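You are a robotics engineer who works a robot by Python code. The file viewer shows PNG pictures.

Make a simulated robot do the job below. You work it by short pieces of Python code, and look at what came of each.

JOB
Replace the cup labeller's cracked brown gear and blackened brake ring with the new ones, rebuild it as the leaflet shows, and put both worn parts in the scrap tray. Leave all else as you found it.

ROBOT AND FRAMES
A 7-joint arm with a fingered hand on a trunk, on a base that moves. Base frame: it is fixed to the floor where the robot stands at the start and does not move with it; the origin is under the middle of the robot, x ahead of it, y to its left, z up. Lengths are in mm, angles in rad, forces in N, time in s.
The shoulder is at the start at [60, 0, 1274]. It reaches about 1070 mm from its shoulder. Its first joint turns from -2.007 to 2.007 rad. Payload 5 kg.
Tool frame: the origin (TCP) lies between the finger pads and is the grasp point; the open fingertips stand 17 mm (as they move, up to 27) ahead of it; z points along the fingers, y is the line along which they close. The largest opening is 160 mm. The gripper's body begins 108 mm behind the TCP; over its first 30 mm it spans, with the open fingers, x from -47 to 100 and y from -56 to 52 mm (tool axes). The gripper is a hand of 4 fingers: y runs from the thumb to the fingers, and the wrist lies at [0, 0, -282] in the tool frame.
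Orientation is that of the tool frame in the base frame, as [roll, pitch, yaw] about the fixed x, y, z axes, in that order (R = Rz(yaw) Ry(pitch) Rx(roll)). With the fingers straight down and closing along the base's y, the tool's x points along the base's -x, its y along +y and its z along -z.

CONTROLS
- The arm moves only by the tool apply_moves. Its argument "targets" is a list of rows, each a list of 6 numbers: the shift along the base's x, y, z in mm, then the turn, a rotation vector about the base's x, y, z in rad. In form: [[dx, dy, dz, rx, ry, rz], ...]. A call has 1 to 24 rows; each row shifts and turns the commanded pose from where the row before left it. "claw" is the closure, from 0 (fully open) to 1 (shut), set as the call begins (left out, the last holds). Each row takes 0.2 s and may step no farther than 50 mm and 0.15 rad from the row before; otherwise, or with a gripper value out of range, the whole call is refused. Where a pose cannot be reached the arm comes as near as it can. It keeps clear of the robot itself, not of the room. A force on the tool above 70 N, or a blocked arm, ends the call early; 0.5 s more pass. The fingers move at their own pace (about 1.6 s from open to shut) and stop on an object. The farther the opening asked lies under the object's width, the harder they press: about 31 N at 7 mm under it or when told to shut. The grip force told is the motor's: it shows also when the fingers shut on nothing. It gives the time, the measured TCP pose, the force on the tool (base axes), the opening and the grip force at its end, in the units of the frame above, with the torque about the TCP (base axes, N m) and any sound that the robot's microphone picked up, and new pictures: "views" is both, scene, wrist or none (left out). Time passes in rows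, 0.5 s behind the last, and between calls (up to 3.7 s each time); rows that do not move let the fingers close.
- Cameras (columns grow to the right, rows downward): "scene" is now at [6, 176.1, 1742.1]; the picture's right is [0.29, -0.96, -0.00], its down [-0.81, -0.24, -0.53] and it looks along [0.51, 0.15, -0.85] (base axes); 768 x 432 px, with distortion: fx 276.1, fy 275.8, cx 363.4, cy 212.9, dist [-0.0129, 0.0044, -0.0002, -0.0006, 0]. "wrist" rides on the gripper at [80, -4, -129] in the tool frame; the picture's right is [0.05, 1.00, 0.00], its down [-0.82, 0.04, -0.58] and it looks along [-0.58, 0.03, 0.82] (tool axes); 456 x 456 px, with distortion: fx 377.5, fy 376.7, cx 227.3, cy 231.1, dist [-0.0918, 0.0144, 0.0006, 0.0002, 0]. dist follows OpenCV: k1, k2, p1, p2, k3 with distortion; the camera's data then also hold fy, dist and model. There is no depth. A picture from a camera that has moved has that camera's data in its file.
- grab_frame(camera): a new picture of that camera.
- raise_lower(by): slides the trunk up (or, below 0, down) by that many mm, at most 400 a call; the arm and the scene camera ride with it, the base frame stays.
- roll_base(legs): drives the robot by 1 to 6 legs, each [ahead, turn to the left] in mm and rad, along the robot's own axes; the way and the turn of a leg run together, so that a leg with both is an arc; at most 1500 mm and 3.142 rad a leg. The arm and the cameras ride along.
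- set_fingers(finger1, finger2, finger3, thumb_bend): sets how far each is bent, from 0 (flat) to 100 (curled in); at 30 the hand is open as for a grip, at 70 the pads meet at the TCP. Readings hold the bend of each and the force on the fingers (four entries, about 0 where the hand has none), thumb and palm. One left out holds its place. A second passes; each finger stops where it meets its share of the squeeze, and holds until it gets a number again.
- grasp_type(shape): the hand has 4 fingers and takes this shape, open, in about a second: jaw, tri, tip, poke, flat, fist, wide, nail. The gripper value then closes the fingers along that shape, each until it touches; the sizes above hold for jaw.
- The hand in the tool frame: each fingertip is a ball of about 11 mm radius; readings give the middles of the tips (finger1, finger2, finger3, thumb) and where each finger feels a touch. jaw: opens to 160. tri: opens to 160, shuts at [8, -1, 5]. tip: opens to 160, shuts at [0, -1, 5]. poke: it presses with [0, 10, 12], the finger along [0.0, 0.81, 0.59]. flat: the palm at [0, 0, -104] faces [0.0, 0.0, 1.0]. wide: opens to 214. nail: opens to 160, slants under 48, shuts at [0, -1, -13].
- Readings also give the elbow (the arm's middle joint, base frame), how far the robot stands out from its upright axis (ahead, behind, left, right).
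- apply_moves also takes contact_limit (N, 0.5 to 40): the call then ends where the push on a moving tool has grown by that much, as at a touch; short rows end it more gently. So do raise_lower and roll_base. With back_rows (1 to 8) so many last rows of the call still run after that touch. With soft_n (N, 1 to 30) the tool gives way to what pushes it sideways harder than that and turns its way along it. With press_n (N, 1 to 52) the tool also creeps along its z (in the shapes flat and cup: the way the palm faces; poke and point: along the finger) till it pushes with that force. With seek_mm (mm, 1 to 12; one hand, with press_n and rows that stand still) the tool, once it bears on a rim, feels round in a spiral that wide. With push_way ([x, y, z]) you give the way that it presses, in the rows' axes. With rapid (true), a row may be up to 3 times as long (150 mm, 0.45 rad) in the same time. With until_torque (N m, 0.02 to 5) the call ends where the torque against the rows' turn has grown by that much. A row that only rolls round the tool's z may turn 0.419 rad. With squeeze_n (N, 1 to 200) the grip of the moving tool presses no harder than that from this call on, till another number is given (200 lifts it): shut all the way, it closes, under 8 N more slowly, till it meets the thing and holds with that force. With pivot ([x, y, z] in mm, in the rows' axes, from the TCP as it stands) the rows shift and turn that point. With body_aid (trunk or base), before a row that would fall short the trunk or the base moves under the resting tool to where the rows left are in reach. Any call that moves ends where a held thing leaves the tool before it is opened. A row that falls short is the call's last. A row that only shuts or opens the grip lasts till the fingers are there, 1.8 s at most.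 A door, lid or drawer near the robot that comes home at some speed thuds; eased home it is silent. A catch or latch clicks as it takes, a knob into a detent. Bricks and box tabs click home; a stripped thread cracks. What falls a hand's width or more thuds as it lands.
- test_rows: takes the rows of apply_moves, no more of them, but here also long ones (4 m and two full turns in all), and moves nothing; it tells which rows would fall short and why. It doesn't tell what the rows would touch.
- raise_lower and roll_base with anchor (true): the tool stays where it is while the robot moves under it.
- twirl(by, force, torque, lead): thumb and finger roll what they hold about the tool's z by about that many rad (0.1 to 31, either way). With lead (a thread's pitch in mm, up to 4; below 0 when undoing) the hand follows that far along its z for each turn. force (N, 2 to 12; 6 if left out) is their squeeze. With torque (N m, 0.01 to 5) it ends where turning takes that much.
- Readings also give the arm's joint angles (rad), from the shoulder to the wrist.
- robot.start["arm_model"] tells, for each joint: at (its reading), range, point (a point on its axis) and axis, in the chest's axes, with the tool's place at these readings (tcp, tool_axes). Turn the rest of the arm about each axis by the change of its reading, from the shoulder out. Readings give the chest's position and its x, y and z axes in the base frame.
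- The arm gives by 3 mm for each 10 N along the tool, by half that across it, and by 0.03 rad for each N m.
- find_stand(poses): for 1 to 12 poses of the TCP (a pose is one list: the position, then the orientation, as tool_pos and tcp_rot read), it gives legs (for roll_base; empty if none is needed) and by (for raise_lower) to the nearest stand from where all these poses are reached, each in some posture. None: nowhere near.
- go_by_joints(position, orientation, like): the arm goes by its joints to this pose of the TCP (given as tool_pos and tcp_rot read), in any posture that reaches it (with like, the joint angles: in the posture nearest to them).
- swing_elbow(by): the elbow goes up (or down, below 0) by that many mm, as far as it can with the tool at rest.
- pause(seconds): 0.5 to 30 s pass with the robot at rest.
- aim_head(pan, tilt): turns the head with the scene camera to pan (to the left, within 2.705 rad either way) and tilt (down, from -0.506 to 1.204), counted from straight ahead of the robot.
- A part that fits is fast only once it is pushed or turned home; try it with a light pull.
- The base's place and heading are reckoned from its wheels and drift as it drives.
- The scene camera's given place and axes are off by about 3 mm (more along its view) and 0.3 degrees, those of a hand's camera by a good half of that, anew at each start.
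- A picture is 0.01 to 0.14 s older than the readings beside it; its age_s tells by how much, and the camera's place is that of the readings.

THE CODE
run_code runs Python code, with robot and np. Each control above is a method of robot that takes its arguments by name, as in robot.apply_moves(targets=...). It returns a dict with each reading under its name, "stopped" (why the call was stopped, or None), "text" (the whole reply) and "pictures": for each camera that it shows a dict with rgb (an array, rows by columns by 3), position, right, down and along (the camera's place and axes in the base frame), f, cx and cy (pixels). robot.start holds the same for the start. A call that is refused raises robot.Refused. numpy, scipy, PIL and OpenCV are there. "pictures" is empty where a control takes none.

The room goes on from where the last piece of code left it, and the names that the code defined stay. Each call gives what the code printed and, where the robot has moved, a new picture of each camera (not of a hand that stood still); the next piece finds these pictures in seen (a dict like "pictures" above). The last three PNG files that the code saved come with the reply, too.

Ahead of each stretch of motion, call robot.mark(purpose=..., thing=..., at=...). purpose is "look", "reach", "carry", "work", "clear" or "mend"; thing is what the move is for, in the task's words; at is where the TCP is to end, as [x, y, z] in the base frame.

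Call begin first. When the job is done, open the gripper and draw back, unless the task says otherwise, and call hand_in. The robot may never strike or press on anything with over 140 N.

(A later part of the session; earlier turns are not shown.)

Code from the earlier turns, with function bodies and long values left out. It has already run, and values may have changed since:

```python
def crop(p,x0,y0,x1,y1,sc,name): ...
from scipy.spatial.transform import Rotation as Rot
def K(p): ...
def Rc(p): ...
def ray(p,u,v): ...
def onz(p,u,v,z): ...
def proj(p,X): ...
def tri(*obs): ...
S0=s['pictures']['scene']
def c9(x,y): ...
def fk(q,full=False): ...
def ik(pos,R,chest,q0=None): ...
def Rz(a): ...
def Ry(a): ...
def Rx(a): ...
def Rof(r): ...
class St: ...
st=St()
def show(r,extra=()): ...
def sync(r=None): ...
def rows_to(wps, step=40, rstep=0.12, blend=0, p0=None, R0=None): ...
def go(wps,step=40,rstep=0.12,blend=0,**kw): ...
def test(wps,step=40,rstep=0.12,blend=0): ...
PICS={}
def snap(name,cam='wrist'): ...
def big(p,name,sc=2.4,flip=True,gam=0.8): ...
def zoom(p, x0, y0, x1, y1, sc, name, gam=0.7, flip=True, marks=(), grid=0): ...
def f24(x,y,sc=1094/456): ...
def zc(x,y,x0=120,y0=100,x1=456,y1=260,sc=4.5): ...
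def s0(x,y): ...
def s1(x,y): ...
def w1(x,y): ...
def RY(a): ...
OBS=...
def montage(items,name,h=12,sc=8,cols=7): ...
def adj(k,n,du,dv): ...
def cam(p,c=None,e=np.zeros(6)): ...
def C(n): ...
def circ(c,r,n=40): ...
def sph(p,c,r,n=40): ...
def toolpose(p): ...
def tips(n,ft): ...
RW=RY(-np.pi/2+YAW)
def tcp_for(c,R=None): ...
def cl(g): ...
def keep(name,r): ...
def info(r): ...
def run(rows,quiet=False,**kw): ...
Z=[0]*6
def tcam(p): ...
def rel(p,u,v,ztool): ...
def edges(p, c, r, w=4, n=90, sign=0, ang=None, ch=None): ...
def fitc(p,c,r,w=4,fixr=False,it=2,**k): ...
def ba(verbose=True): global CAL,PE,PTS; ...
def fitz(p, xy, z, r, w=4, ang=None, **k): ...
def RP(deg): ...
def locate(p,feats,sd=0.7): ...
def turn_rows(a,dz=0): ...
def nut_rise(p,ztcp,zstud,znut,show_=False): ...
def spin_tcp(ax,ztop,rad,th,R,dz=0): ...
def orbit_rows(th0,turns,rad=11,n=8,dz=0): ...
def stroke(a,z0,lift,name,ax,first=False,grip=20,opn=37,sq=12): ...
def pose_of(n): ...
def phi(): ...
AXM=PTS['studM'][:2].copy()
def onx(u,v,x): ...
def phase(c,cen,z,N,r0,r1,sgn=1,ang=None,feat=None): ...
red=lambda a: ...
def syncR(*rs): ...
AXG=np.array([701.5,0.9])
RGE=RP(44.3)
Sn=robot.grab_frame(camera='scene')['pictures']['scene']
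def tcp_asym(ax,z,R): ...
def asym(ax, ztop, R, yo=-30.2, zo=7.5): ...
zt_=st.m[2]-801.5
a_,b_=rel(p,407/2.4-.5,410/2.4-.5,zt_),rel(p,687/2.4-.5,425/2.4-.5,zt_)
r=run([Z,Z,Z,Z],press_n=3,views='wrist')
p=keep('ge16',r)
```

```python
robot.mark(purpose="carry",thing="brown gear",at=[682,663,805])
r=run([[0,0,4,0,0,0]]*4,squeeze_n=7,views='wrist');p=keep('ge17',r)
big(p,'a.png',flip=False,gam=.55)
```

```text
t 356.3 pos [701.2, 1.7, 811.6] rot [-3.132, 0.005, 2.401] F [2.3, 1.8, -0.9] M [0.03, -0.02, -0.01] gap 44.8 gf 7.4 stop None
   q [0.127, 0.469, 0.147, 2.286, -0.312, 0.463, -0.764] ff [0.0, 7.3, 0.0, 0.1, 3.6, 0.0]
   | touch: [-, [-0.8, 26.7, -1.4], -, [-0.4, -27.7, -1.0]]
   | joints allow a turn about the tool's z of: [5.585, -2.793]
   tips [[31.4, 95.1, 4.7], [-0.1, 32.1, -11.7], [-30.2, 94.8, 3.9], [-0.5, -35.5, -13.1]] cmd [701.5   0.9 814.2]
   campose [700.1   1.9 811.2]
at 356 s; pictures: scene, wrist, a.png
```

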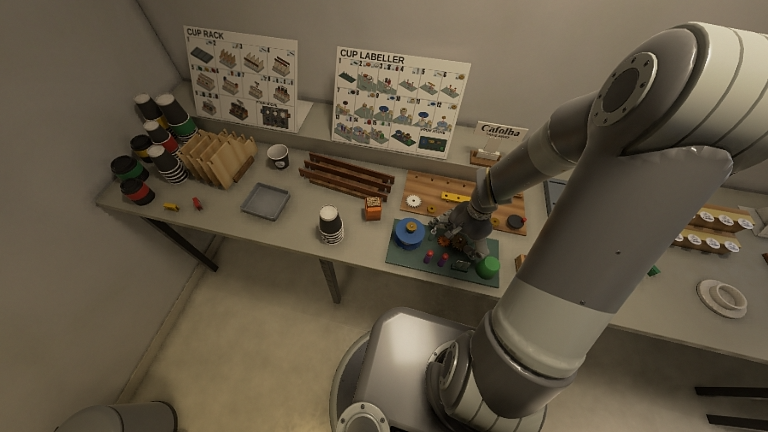

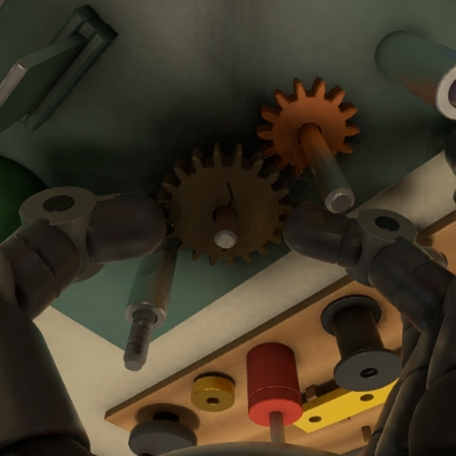

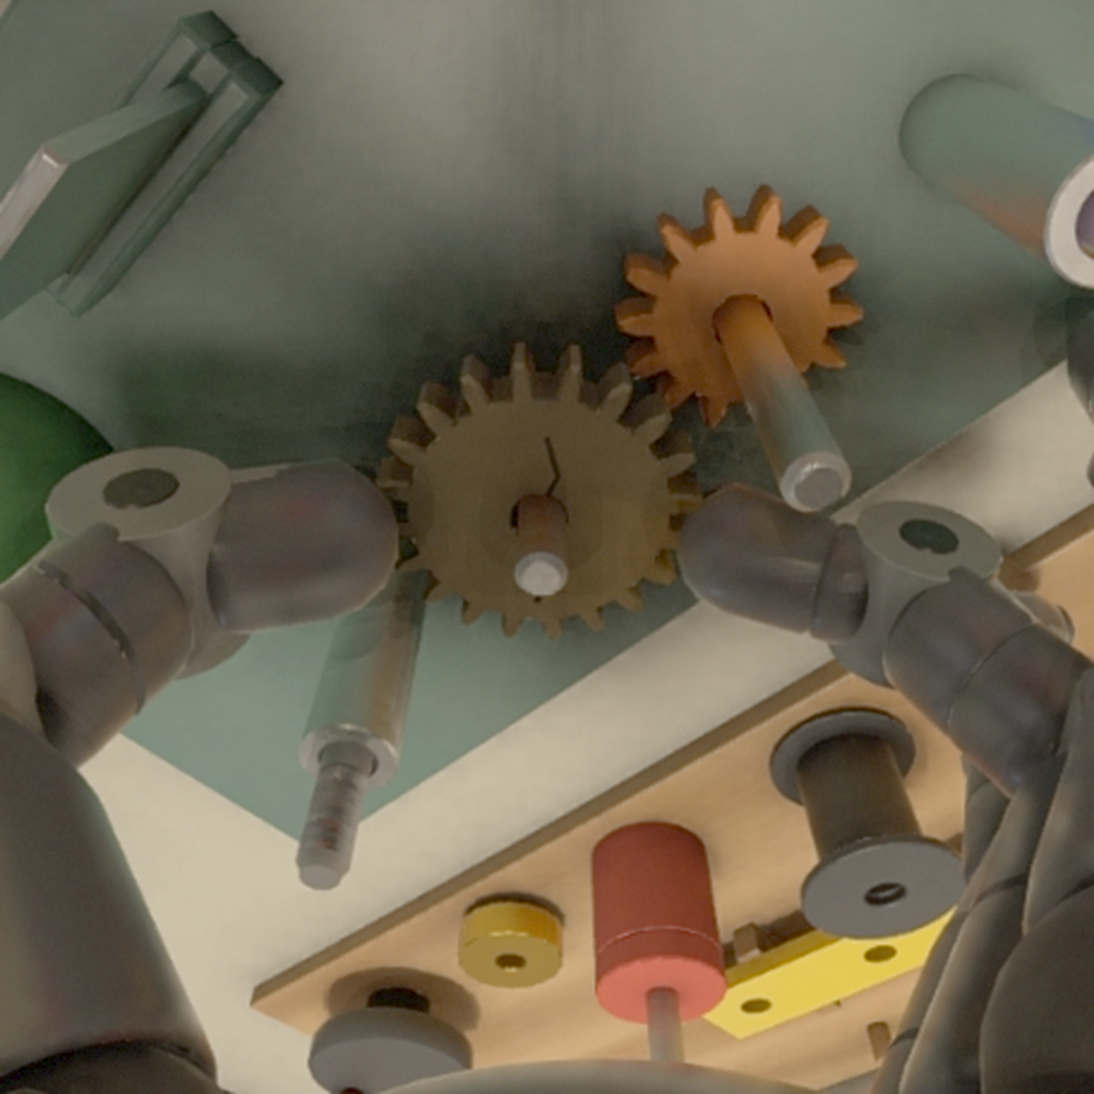

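```python
st.p=np.r_[st.p[:2],812.0]
r=go([(st.p+RGE@np.array([0,0.9,-4]),RGE),(st.p+RGE@np.array([0,0.9,-26]),RGE)],step=6,quiet=True)
r=go([(st.p+[0,0,52],RGE)],step=16,views='wrist');p=keep('ge18',r)
def sn(x,y): return (220+x/7-.5,160+y/7-.5)
def sb(x,y): return (160+x/5-.5,20+y/5-.5)
for a_,b_ in(((262,160),(680,720)),((490,228),(806,757)),((385,412),(755,856)),((143,326),(620,815))): print(tri((Sn,*sn(*a_)),(S0,*sb(*b_))),onz(Sn,*sn(*a_),800).round())
print('cups',tri((Sn,*sn(760,370)),(S0,*sb(978,815))),'box',tri((Sn,*sn(1073,290)),(S0,*sb(1140,783))))
print('bottom',onz(Sn,*sn(383,432),782).round(),onz(Sn,*sn(150,362),782).round())
```

```text
t 359.2 pos [701.8, 0.5, 891.4] rot [3.137, 0.001, 2.401] F [-0.1, 0.9, 0.0] M [-0.03, -0.01, 0.01] gap 44.4 gf 7.0 stop None
   q [0.201, 0.276, 0.218, 2.279, -0.281, 0.686, -0.911] ff [0.0, 5.5, 0.0, 0.0, 5.6, 0.0]
   | touch: [-, [0.1, 25.3, -0.7], -, [-1.5, -29.6, -1.4]]
   | joints allow a turn about the tool's z of: [5.934, -2.618]
   tips [[31.4, 95.1, 4.7], [-0.5, 30.8, -11.4], [-30.2, 94.8, 3.9], [-0.5, -35.5, -13.1]] cmd [702.1   1.6 890. ]
   campose [701.    2.  888.6]
(array([726.2, 709.1, 812.1]), [1.8, 1.8]) [735. 719. 800.]
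(array([737.6, 596.1, 784.9]), [0.7, 0.7]) [729. 589. 800.]
(array([624.8, 600.5, 779.9]), [1.2, 1.2]) [616. 591. 800.]
(array([629.5, 729.8, 788.3]), [3.9, 3.9]) [627. 726. 800.]
cups (array([632.9, 397. , 899.9]), [0.5, 0.5]) box (array([751. , 292.8, 837.3]), [0.4, 0.4])
bottom [614. 597. 782.] [618. 724. 782.]
at 359 s; pictures: scene, wrist
```

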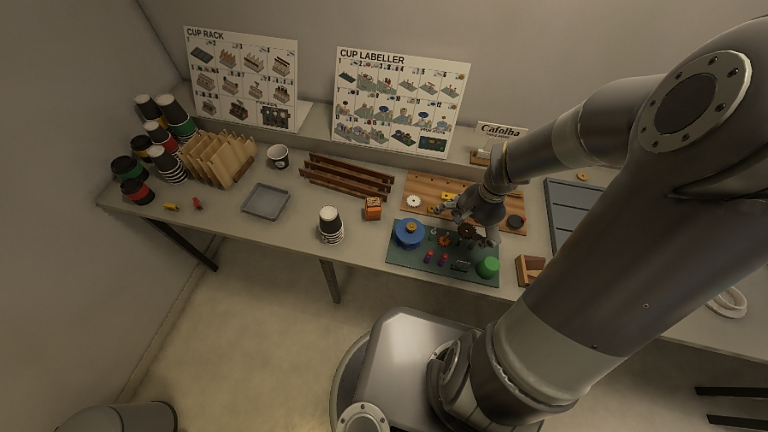

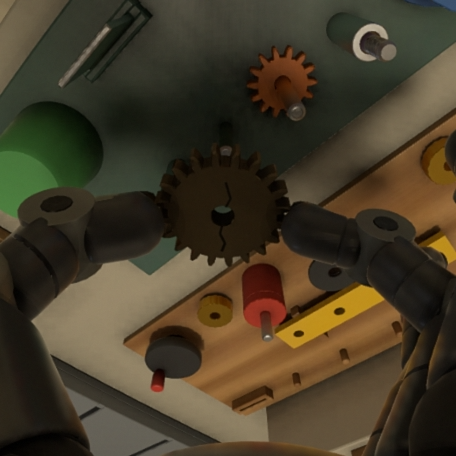

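```python
robot.mark(purpose="carry",thing="brown gear",at=[674,632,802])
W=[([735,60,935],RP(35)),([740,400,950],RP(12)),([690,610,930],RW),([674,632,850],RW)]
rows,_,_=rows_to(W,36,0.12,70);print(len(rows),robot.test_rows(targets=rows[:24])['text'])
r=run(rows,views='wrist');p=keep('tr0',r)
big(p,'a.png',flip=False,gam=.7)
```

```text
21 every row is in reach
fingertips at the last pose, as now bent (base frame): [[767.0, 667.0, 846.0], [704.0, 633.0, 862.0], [770.0, 607.0, 847.0], [638.0, 630.0, 864.0]]
t 364.0 pos [674.7, 632.9, 848.8] rot [3.133, -0.002, 1.628] F [-0.5, -0.1, 0.4] M [-0.01, 0.03, -0.01] gap 44.6 gf 6.9 stop None
   q [-0.965, 1.068, 0.173, 0.958, -0.543, 1.321, 0.695] ff [0.1, 5.5, 0.1, 0.0, 5.5, 0.1]
   | touch: [-, [-0.2, 25.7, -1.2], -, [-1.1, -29.1, -0.1]]
   | joints allow a turn about the tool's z of: [2.967, -3.84]
   tips [[31.4, 95.1, 4.7], [-0.5, 30.8, -11.4], [-30.2, 94.8, 3.9], [-0.5, -35.5, -13.1]] cmd [674. 632. 850.]
   campose [673.1 631.9 849.3]
at 364 s; pictures: scene, wrist, a.png
```

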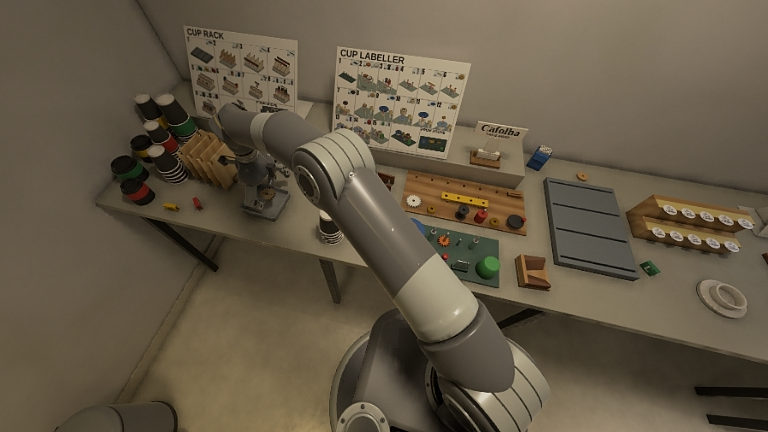

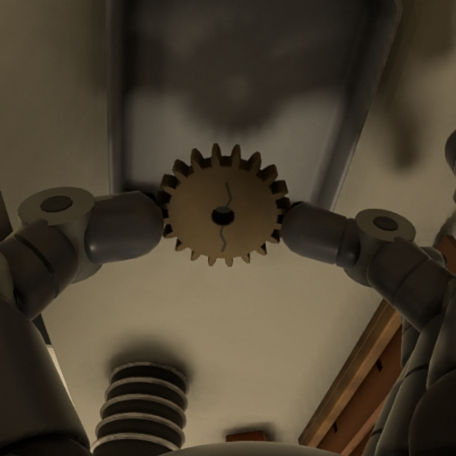

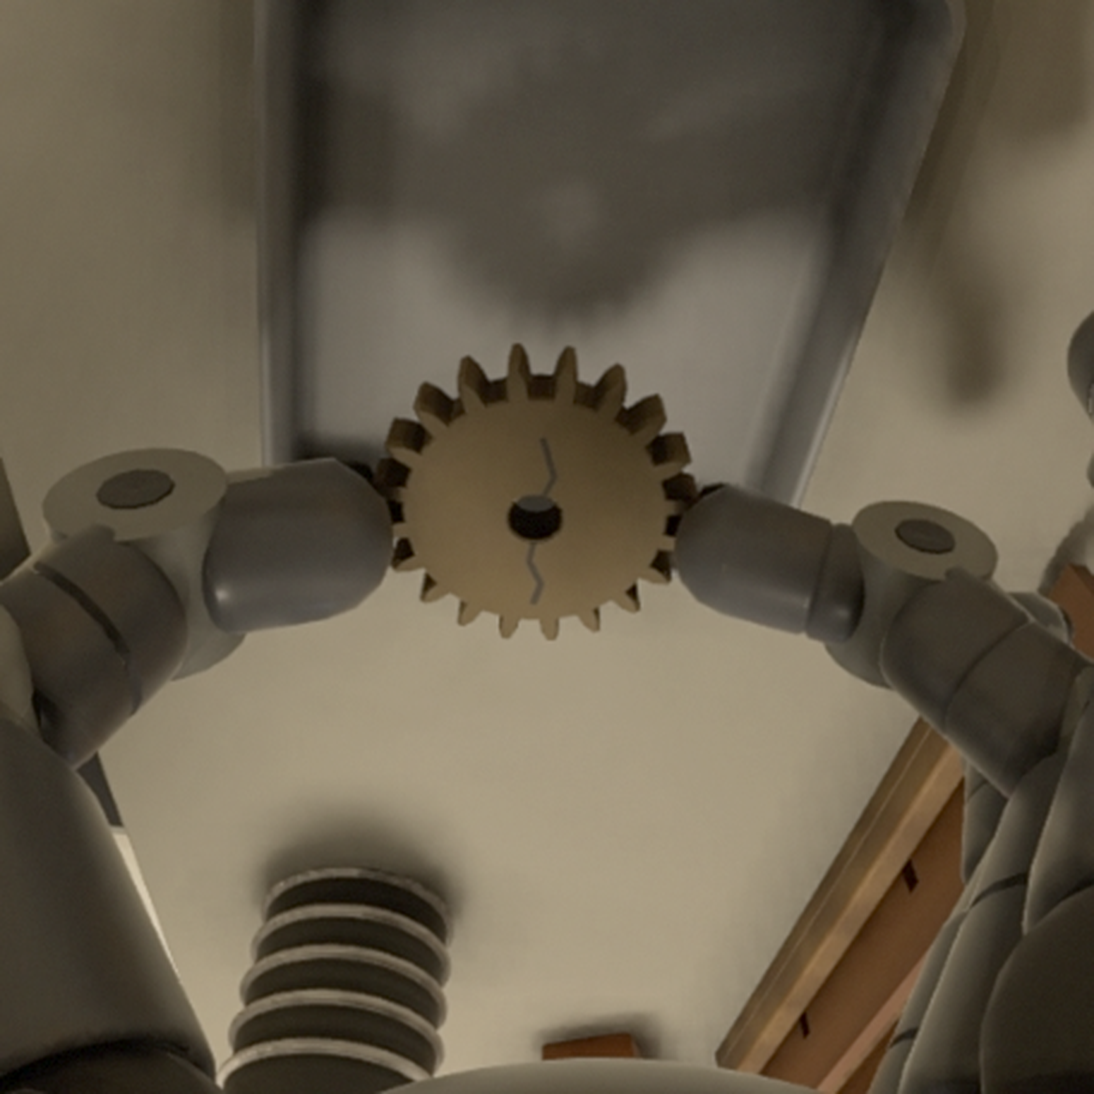

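```python
c=cam(p)
for uv,z in(((256,100),802),((262,440),802),((960,40),802),((800,500),802),((330,440),784.5),((300,300),784.5),((820,250),784.5)): print(onz(c,uv[0]/2.4-.5,uv[1]/2.4-.5,z).round())
Sn2=robot.grab_frame(camera='scene')['pictures']['scene']
r=go([([676,637,815],RW)],step=14,quiet=True)
r=run([[0,0,-2.5,0,0,0]]*7,contact_limit=2.5,views='wrist');p=keep('tr1',r)
```

```text
[616. 683. 802.]
[613. 613. 802.]
[739. 707. 802.]
[735. 610. 802.]
[624. 605. 784.]
[619. 639. 784.]
[730. 662. 784.]
t 367.2 pos [675.1, 635.9, 800.8] rot [3.138, -0.003, 1.629] F [-0.8, -0.3, 0.7] M [-0.03, 0.06, 0.0] gap 44.6 gf 7.1 stop stopped in row 7: the force on the tool changed by as much as was asked; the commanded pose now lies on the row's line, as far along as the tool got
   q [-0.97, 1.157, 0.169, 0.915, -0.529, 1.267, 0.714] ff [0.1, 5.6, 0.1, 0.0, 6.8, 0.1]
   | touch: [-, [0.5, 25.5, -0.9], -, [-1.7, -34.3, -1.6]]
   | joints allow a turn about the tool's z of: [2.793, -3.84]
   | stopped in row 7: the force on the tool changed by as much as was asked; the commanded pose now lies on the row's line, as far along as the tool got
   tips [[31.4, 95.1, 4.7], [-0.5, 30.8, -11.4], [-30.2, 94.8, 3.9], [-0.5, -35.5, -13.1]] cmd [676.  637.  801.1]
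   campose [675.8 637.8 801.5]
at 367 s; pictures: scene, wrist
```

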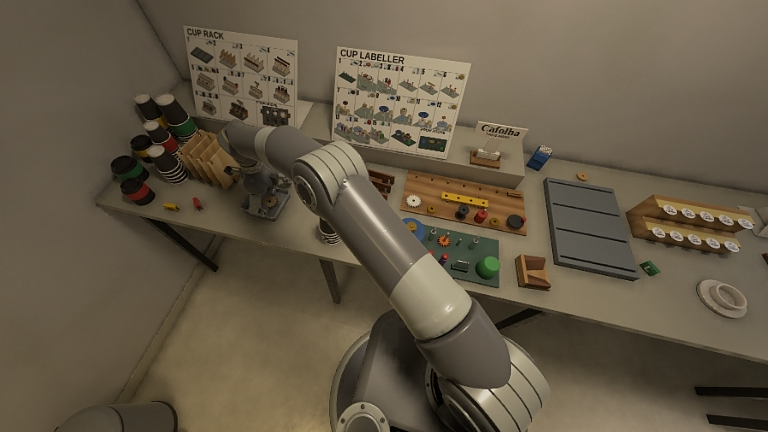

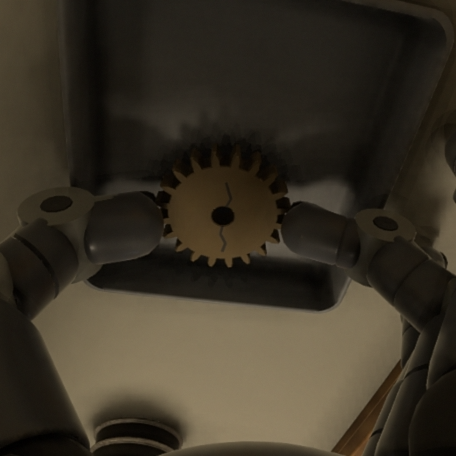

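```python
robot.mark(purpose="clear",thing="brown gear",at=[676,637,850])
r=robot.set_fingers(finger1=0,finger3=0);st.r=r;show(r,('fingertips','bend','shape'))
p=snap('tr2');montage([(n,PICS[n],(225,210)) for n in ['tr1','tr2']],'a.png',h=120,sc=3,cols=2)
```

```text
t 368.2 pos [675.1, 636.0, 801.0] rot [3.138, -0.003, 1.629] F [0.0, -0.3, 2.1] M [0.03, 0.09, 0.02] gap 132.7 gf 6.5 stop None
   q [-0.97, 1.157, 0.169, 0.915, -0.529, 1.267, 0.714] ff [0.0, 5.5, 0.0, 0.1, 7.2, 0.1]
   | mean force: [0.55, -0.25, 1.02]
   | shape: fingers
   | bend: [17.0, 65.0, 17.0, 46.0]
   | fingertips: [[29.9, 107.4, -2.7], [0.2, 30.0, -12.5], [-30.3, 107.0, -3.3], [-0.3, -36.8, -11.7]]
   | touch: [-, [0.9, 24.3, -1.3], -, [0.3, -35.7, -0.9]]
at 368 s; pictures: scene, wrist, a.png
```

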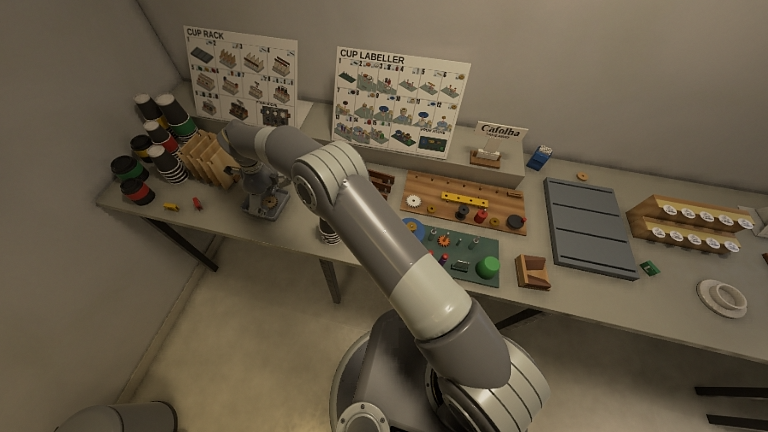

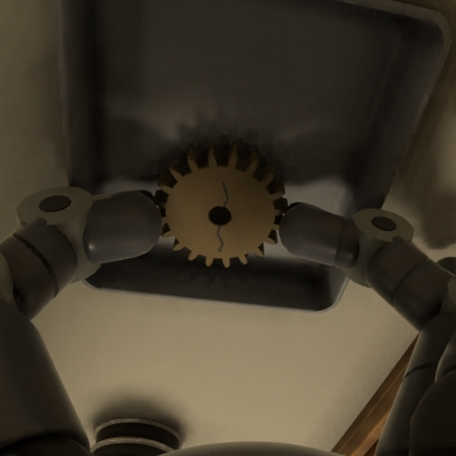

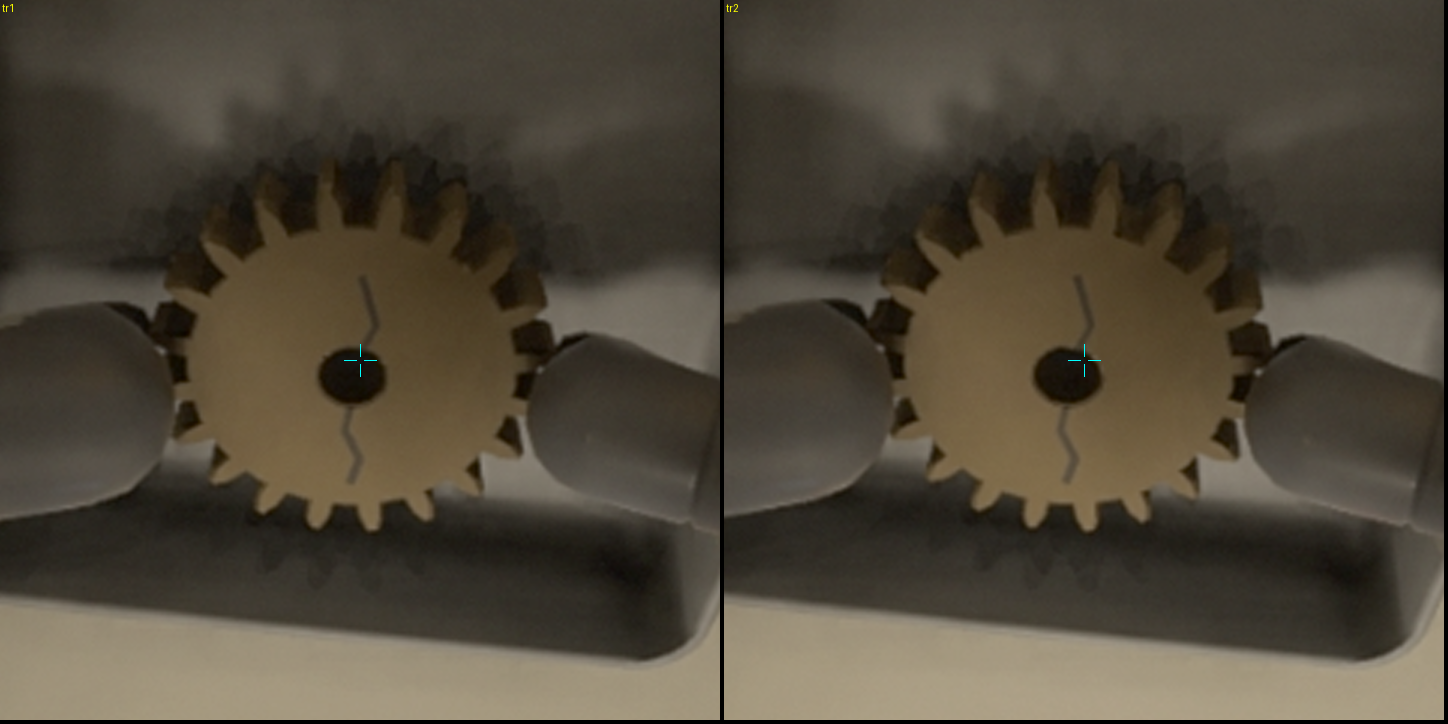

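```python
r=run([[0,0,2,0,0,0],[0,0,2,0,0,0],[0,0,2,0,0,0],Z],claw=cl(56),squeeze_n=200,quiet=True)
r=go([(st.p+[0,0,50],RW)],step=20,views='wrist');keep('tr3',r)
G=PTS['gear'];print(G)
RWG=RP(-27)
robot.mark(purpose="reach",thing="new gear",at=[G[0],G[1],792])
r=go([([690,620,935],RW),([750,400,950],RP(-10)),([G[0],G[1]+5,900],RWG),([G[0],G[1],825],RWG)],step=38,blend=60,views='wrist');p=keep('wg0',r)
big(PICS['tr3'],'b.png',sc=1.6,flip=False);big(p,'a.png',flip=False,gam=.7)
```

```text
t 370.8 pos [676.1, 637.1, 857.6] rot [3.14, 0.003, 1.629] F [0.2, 0.4, 1.6] M [0.02, -0.01, 0.01] gap 56.6 gf 0.2 stop None
   q [-0.977, 1.087, 0.159, 0.899, -0.548, 1.381, 0.665] ff [0.0, 0.1, 0.1, 0.0, 0.0, 0.1]
   | joints allow a turn about the tool's z of: [2.967, -3.84]
   tips [[30.0, 124.1, -14.9], [-0.5, 38.8, -4.7], [-30.7, 122.2, -13.1], [-0.2, -41.3, -6.4]] cmd [676.  637.  857.1]
   campose [676.9 637.5 857.2]
[825.28 165.09 797.46]
t 374.6 pos [824.2, 163.9, 823.6] rot [3.141, -0.002, 1.153] F [0.2, 0.4, -0.1] M [0.0, 0.03, -0.01] gap 56.6 gf 0.0 stop None
   q [-0.298, 0.667, 0.01, 1.815, -0.208, 0.763, 0.534] ff [0.0, 0.0, 0.1, 0.1, 0.0, 0.0]
   | joints allow a turn about the tool's z of: [3.84, -4.014]
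   tips [[30.5, 124.7, -14.6], [-0.5, 38.8, -4.7], [-30.7, 122.2, -13.1], [-0.2, -41.3, -6.4]] cmd [825.3 165.1 825. ]
   campose [824.2 164.3 824.9]
at 375 s; pictures: scene, wrist, b.png, a.png
```

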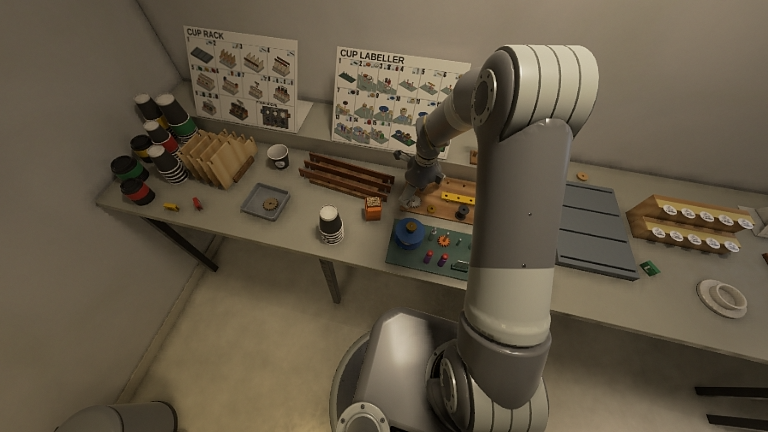

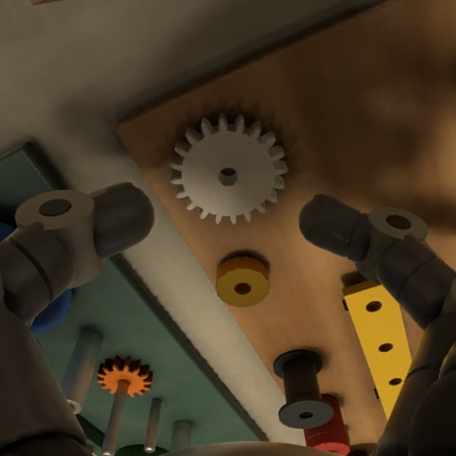

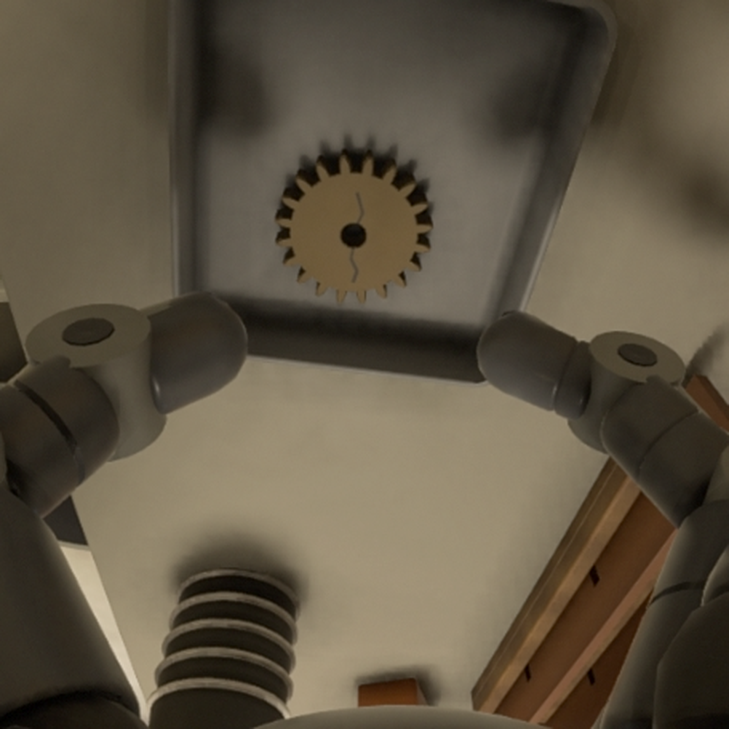

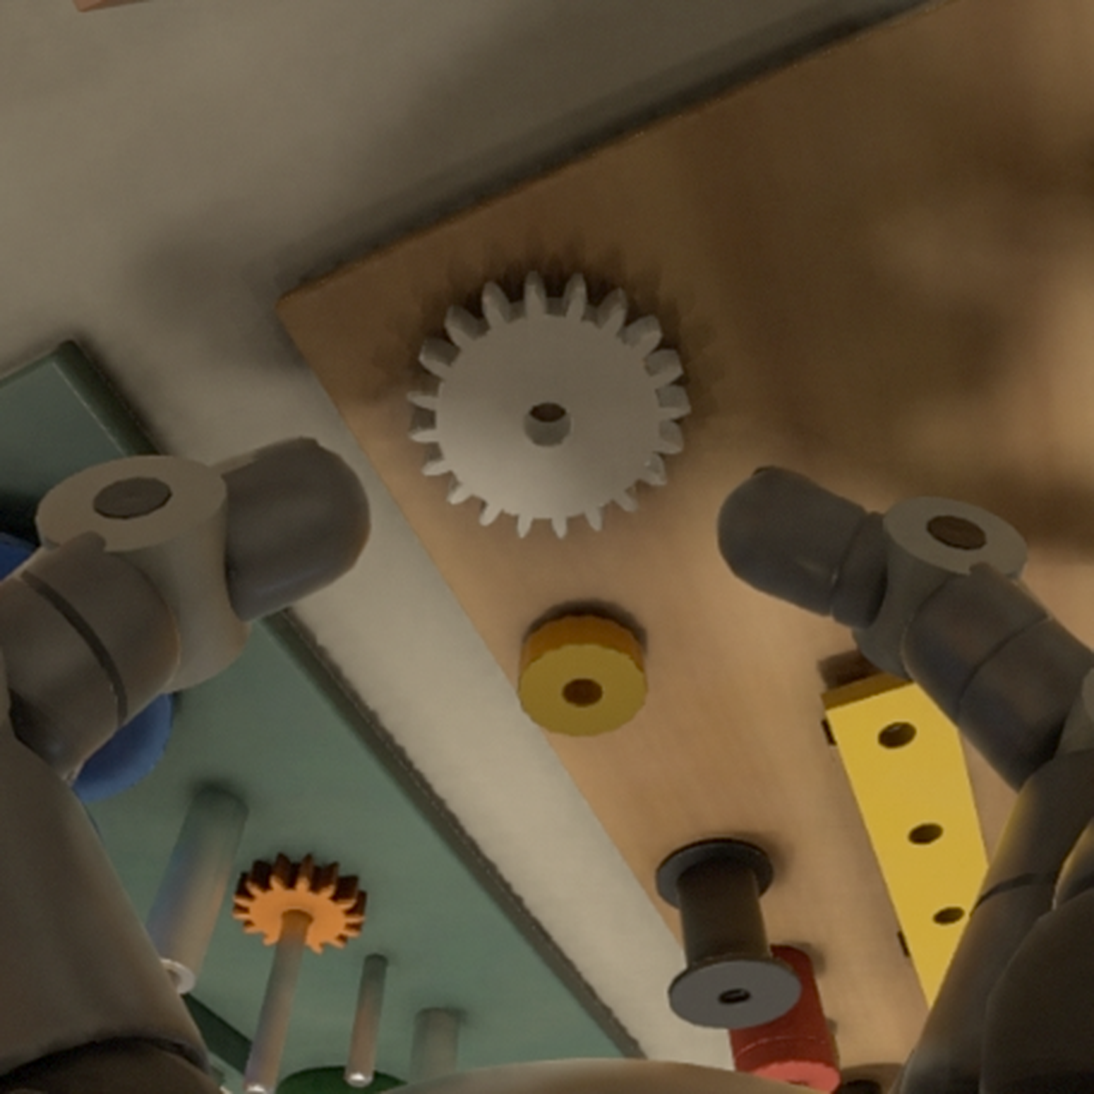

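```python
def relw(p,u,v,ztool):
    # offset of a point from the TCP, in base axes
    return st.R@rel(p,u,v,ztool)
zt_=st.m[2]-796.5;t=tcam(p)
hc=fitc(t,rel(p,547/2.4-.5,423/2.4-.5,zt_),4.4,w=2.5,n=40);print(hc)
print(fitc(t,hc[0],21.7,w=2,ang=np.r_[90:271:18]))
OBS['gear']['wg0']=tuple(proj(t,hc[0]));OBS['bFL']['wg0']=(277/2.4-.5,298/2.4-.5);ba(False);print(PTS['gear'],PTS['bFL'],pose_of('wg0'))
print('phase in tool',phase(t,hc[0],zt_,20,23,25.5))
```

```text
(array([ 0.44,  0.73, 27.75]), np.float64(4.53), 0.12, 40)
(array([ 0.59,  0.82, 27.75]), np.float64(21.77), 0.11, 11)
cal [ 0.61 -0.18 -0.41 -1.35 -1.9   1.76] sd [0.36 0.94 1.25 1.51 1.13 1.29]
[825.15 164.97 798.32] [784.37 202.95 785.3 ] [824.   164.01 824.4 ]
phase in tool (9.14, 38.1)
at 375 s; pictures: none, as the robot has not moved
```

```python
d=st.R@np.array([0.45,0.9,0]);st.p[2]=824.4
r=go([(np.r_[st.p[:2]+d[:2],800],RWG)],step=9,quiet=True)
r=run([[0,0,-1.5,0,0,0]]*7,contact_limit=3,views='wrist');keep('wg1',r)
robot.mark(purpose="carry",thing="new gear",at=[*AXG,799])
r=run([[0,0,-0.4,*(st.R@np.array([0.010,0,0]))],Z,Z,Z],claw=1,squeeze_n=5,press_n=3,views='wrist');keep('wg2',r)
ff=r['finger forces']
if ff[1]>2 and ff[4]>1.5:
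    r=run([[0,0,4,0,0,0],[0,0,6,0,0,0],[0,0,8,0,0,0]],squeeze_n=7,views='wrist');p=keep('wg3',r)
montage([(n,PICS[n],(225,210)) for n in ['wg1','wg2','wg3'] if n in PICS],'a.png',h=120,sc=2,cols=3)
```

```text
t 377.4 pos [826.7, 164.5, 795.9] rot [3.141, -0.002, 1.155] F [-0.2, 0.1, 2.1] M [0.03, 0.05, 0.01] gap 56.6 gf 0.0 stop stopped in row 6: the force on the tool changed by as much as was asked; the commanded pose now lies on the row's line, as far along as the tool got
   q [-0.284, 0.726, 0.028, 1.806, -0.215, 0.705, 0.567] ff [0.0, 0.0, 0.0, 0.0, 1.3, 0.0]
   | touch: [-, -, -, [-2.2, -38.3, 7.2]]
   | joints allow a turn about the tool's z of: [3.84, -4.189]
   | stopped in row 6: the force on the tool changed by as much as was asked; the commanded pose now lies on the row's line, as far along as the tool got
   tips [[30.5, 124.7, -14.6], [-0.5, 38.8, -4.7], [-30.7, 122.2, -13.1], [-0.2, -41.3, -6.4]] cmd [826.3 165.1 795.8]
   campose [825.6 165.4 795.8]
t 378.7 pos [825.7, 165.6, 794.1] rot [-3.136, 0.003, 1.154] F [-0.3, 0.2, 1.5] M [-0.02, -0.01, 0.05] gap 44.8 gf 5.5 stop None
   q [-0.283, 0.731, 0.028, 1.798, -0.216, 0.719, 0.562] ff [0.0, 3.8, 0.0, 0.0, 3.9, 0.0]
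   | mean force: [0.17, -0.29, 0.28]
   | touch: [-, [0.9, 23.5, -0.9], -, [-0.5, -28.6, 0.0]]
   | joints allow a turn about the tool's z of: [3.84, -4.189]
   tips [[29.3, 117.9, -8.7], [-0.5, 30.1, -11.7], [-30.1, 115.4, -7.0], [0.3, -37.8, -12.2]] cmd [826.3 165.1 794.4]
   campose [825.8 165.2 794.7]
t 379.8 pos [825.9, 164.4, 812.6] rot [-3.136, 0.003, 1.154] F [-0.7, -0.2, -0.1] M [0.0, 0.03, 0.02] gap 44.3 gf 6.9 stop None
   q [-0.284, 0.696, 0.028, 1.803, -0.225, 0.754, 0.55] ff [0.0, 6.0, 0.0, 0.1, 6.1, 0.0]
   | touch: [-, [0.8, 24.6, -0.8], -, [0.0, -28.7, -0.2]]
   | joints allow a turn about the tool's z of: [3.84, -4.014]
   tips [[30.3, 98.4, 3.3], [0.2, 31.0, -10.9], [-29.9, 107.0, -1.1], [0.3, -37.8, -12.2]] cmd [826.3 165.1 812.4]
   campose [826.6 164.1 813. ]
at 380 s; pictures: scene, wrist, a.png
```

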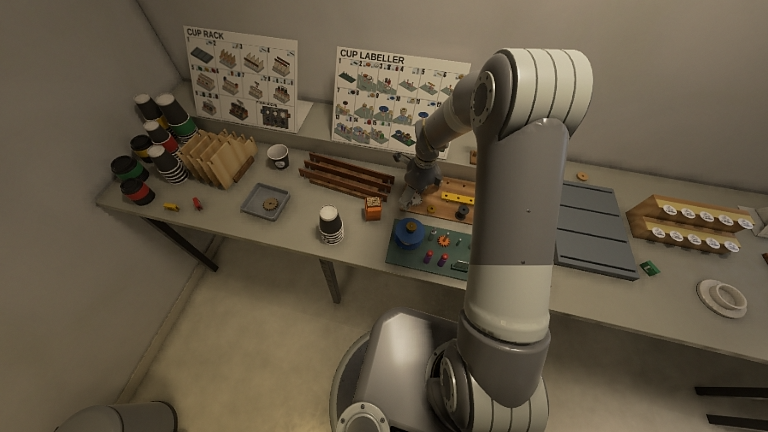

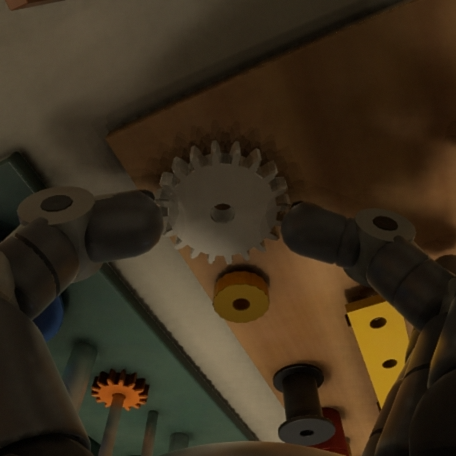

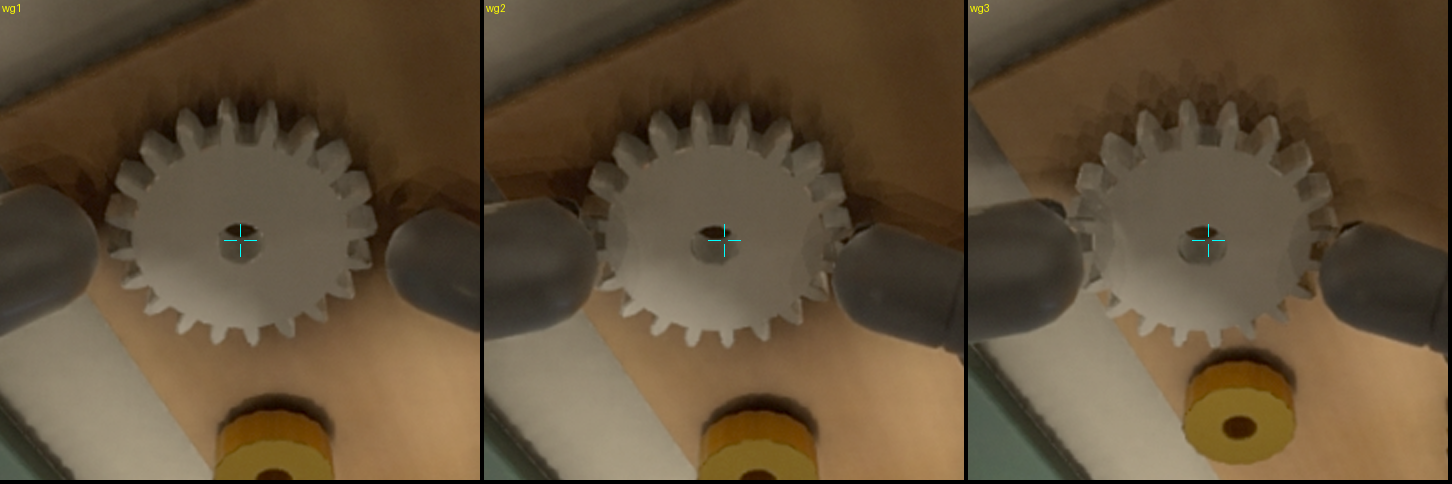

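```python
st.R=syncR(st.r)
r=robot.set_fingers(finger1=0,finger3=0);st.r=r
RGP=RP(44.5)
r=go([(st.p+[0,0,60],RP(-22)),([760,60,905],RP(15)),([*AXG,900],RGP),([*AXG,846],RGP)],step=28,rstep=0.13,blend=35,views='wrist');p=keep('wg4',r)
big(p,'a.png',flip=False,gam=.7)
```

```text
R err [-0.0055, -0.0026, 0.0019]
t 384.0 pos [700.8, 0.6, 846.6] rot [-3.14, -0.004, 2.395] F [-0.1, -0.7, -0.6] M [0.02, 0.02, -0.04] gap 135.3 gf 6.0 stop None
   q [0.216, 0.389, 0.234, 2.285, -0.33, 0.569, -0.806] ff [0.0, 6.0, 0.1, 0.0, 6.0, 0.0]
   | touch: [-, [0.4, 25.1, -1.5], -, [-0.3, -29.5, -0.9]]
   | joints allow a turn about the tool's z of: [5.76, -2.793]
   tips [[29.7, 109.5, -4.1], [0.2, 31.0, -10.9], [-30.5, 112.9, -5.0], [0.4, -36.6, -13.2]] cmd [701.5   0.9 846. ]
   campose [701.6  -0.  845.4]
at 384 s; pictures: scene, wrist, a.png
```

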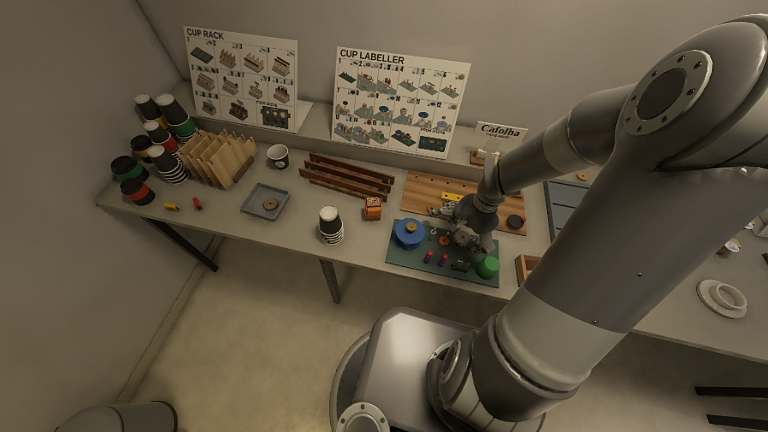

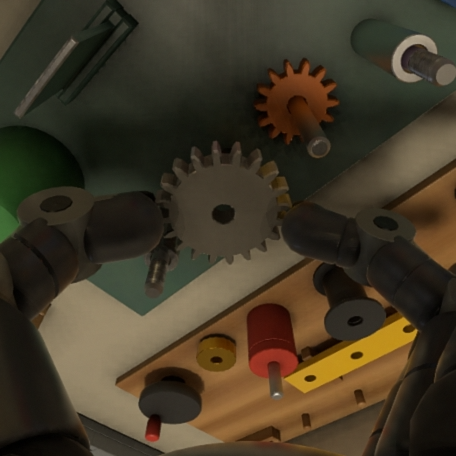

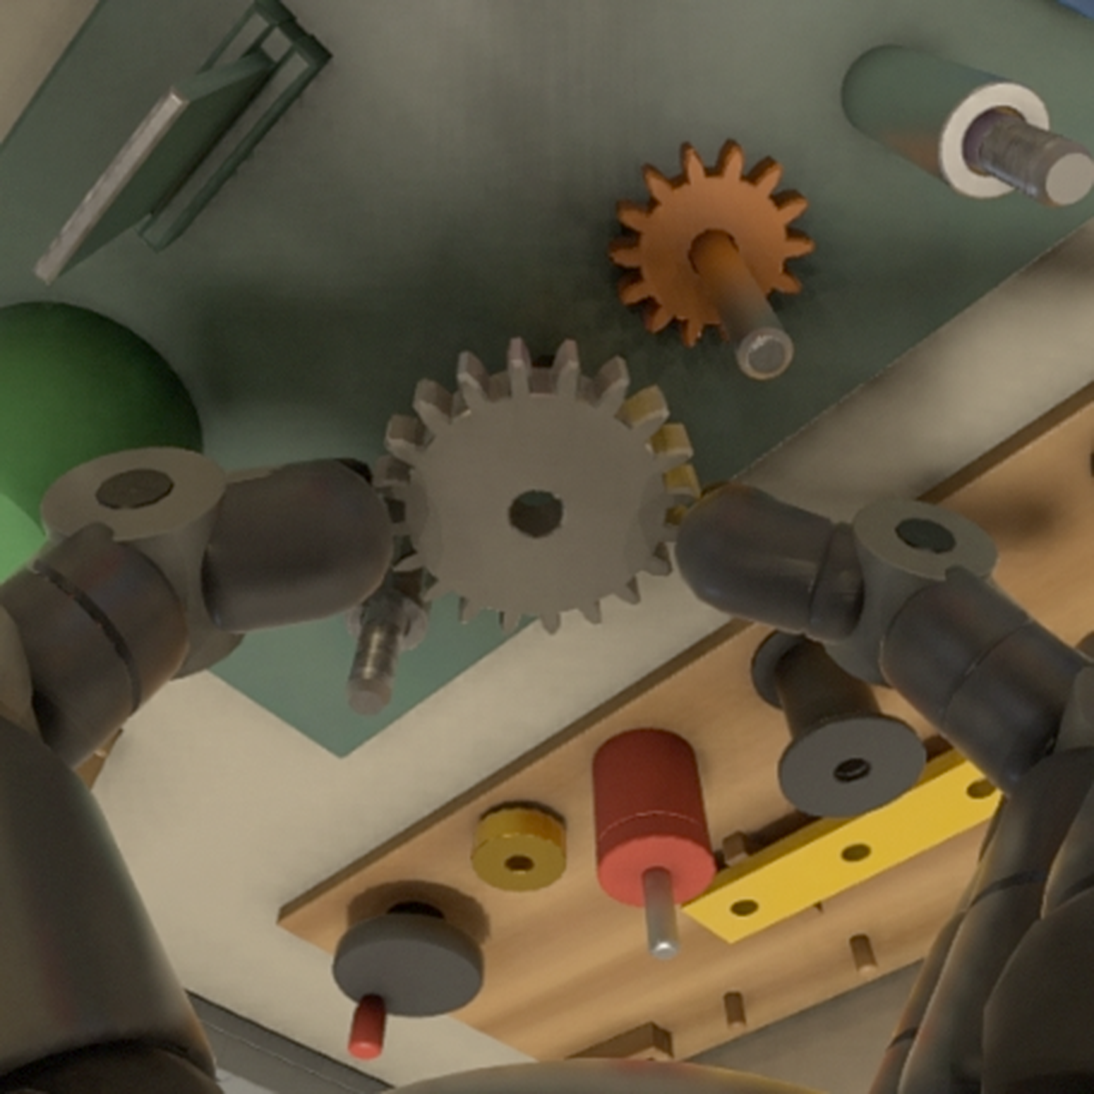

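```python
def m24(x,y): return (x/2.4-.5,y/2.4-.5)
def refine_disc(c,X,r,w=2.5,sign=0):
    cc=fitc(c,X,r,w=w,n=36,sign=sign);return tuple(proj(c,cc[0])),cc[1:]
for k,uv in {'studM':m24(766,354),'studL':m24(1069,179),'pBR':m24(341,759),'studR':m24(369,696),'bFR':m24(280,920)}.items(): OBS[k]['wg4']=uv
montage([(k,PICS['wg4'],OBS[k]['wg4']) for k in('studM','studL','pBR','studR','bFR')],'a.png')
c,tp,res=locate(p,{k:OBS[k]['wg4'] for k in('studM','studL','pBR','studR')});print(tp,res)
def gear_in_hand(n,z):
    t=tcam(PICS[n]);h=fitc(t,rel(PICS[n],223,214,z),4.5,w=3,n=40)
    ph=phase(t,h[0],z,20,23,25.5,ang=np.r_[135:226:1.0])
    root=fitc(t,h[0],21.75,w=2,ang=np.r_[-54:55:18,126:235:18]+ (ph[0]-9))
    print(n,z,'hole',h,'root',root,'phase',ph,phase(t,h[0],z,20,22.5,24,ang=np.r_[-45:46:1.0]))
gear_in_hand('wg4',-4);gear_in_hand('wg4',-2.5);gear_in_hand('wg1',-2.7);gear_in_hand('wg2',-4.1);gear_in_hand('ge18',-3.5);gear_in_hand('ge17',-3.5)
print('orange',phase(c,AXM,801.4,14,15.5,18,feat=red,ang=np.r_[60:300:1.0]),fitc(c,[*AXM,801.4],4.5,w=2,ang=np.r_[60:220:8]))
```

```text
[700.93  -0.33 846.78] [ 0.2 -0.3 -0.2 -0.   0.9 -0.6 -0.3  1.7]
wg4 -4 hole (array([ 0.27, -1.07, -4.  ]), np.float64(4.39), 0.11, 40) root (array([ 0.22, -0.88, -4.  ]), np.float64(22.37), 0.07, 6) phase (16.95, 17.1) (8.82, 27.1)
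wg4 -2.5 hole (array([-0.69, -1.04, -2.5 ]), np.float64(4.44), 0.09, 40) root (array([-0.39, -0.69, -2.5 ]), np.float64(21.28), 0.06, 7) phase (16.97, 16.8) (8.82, 26.8)
wg1 -2.7 hole (array([ 0.27, -0.37, -2.7 ]), np.float64(4.4), 0.11, 39) root (array([ 0.42, -0.23, -2.7 ]), np.float64(21.54), 0.09, 12) phase (8.59, 40.6) (10.12, 24.3)
wg2 -4.1 hole (array([ 0.57, -2.35, -4.1 ]), np.float64(4.42), 0.14, 37) root (array([ 0.75, -1.92, -4.1 ]), np.float64(21.52), 0.07, 13) phase (8.7, 43.6) (10.14, 25.5)
ge18 -3.5 hole (array([-1.04, -1.34, -3.5 ]), np.float64(4.67), 0.11, 40) root (array([-0.94, -1.44, -3.5 ]), np.float64(21.69), 0.04, 8) phase (0.73, 71.5) (8.73, 13.6)
ge17 -3.5 hole (array([-0.99, -0.44, -3.5 ]), np.float64(4.93), 0.13, 33) root (array([-0.85, -0.68, -3.5 ]), np.float64(21.84), 0.14, 12) phase (3.66, 3.2) (8.63, 17.7)
orange (3.1, 44.1) (array([700.06,  43.3 , 801.4 ]), np.float64(4.91), 0.06, 20)
at 384 s; pictures: a.png
```

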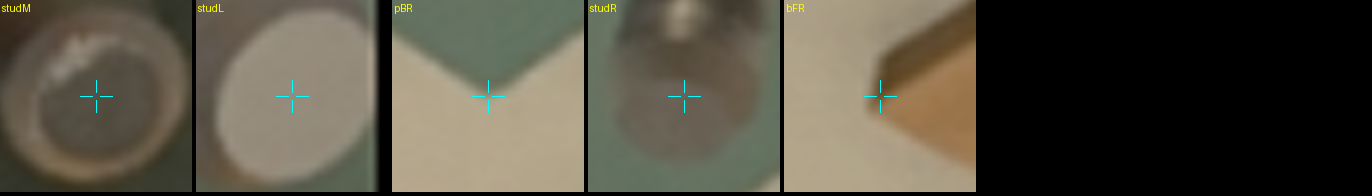

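```python
adj('studR','wg4',0,1.7);adj('studM','wg4',.3,.3);adj('studL','wg4',.5,-.1);adj('bFR','wg4',-.6,2.2)
c,tp,res=locate(p,{k:OBS[k]['wg4'] for k in('studM','studL','pBR','studR')});print(tp,res)
hand=(3*tp+np.array(st.r['tool_pos']))/4
hole=hand+st.R@np.array([0.2,-1.0,6.0]);d=np.r_[np.array([701.6,0.7])-hole[:2],0];print(d)
r=go([(st.p+d+[0,0,-5],RGP)],step=3,quiet=True)
r=run([[0,0,-1.5,0,0,0]]*10,contact_limit=2.5,views='wrist');p=keep('wg5',r)
big(p,'a.png',flip=False,gam=.7)
```

```text
[700.95  -0.34 846.43] [ 0.2 -0.4 -0.1  0.1  0.9 -0.3 -0.4  0.5]
[1.51 1.41 0.  ]
t 386.9 pos [702.9, 1.3, 824.6] rot [-3.14, -0.002, 2.395] F [-0.8, 0.0, -1.1] M [-0.04, 0.0, -0.01] gap 135.3 gf 5.9 stop None
   q [0.194, 0.44, 0.213, 2.283, -0.34, 0.511, -0.763] ff [0.0, 6.1, 0.1, 0.0, 6.2, 0.1]
   | touch: [-, [1.2, 25.2, 0.6], -, [0.9, -29.4, -0.6]]
   | joints allow a turn about the tool's z of: [5.585, -2.793]
   tips [[29.7, 109.5, -4.1], [0.2, 31.0, -10.9], [-30.5, 112.9, -5.0], [0.4, -36.6, -13.2]] cmd [703.    2.3 826. ]
   campose [701.9   2.2 826. ]
at 387 s; pictures: scene, wrist, a.png
```

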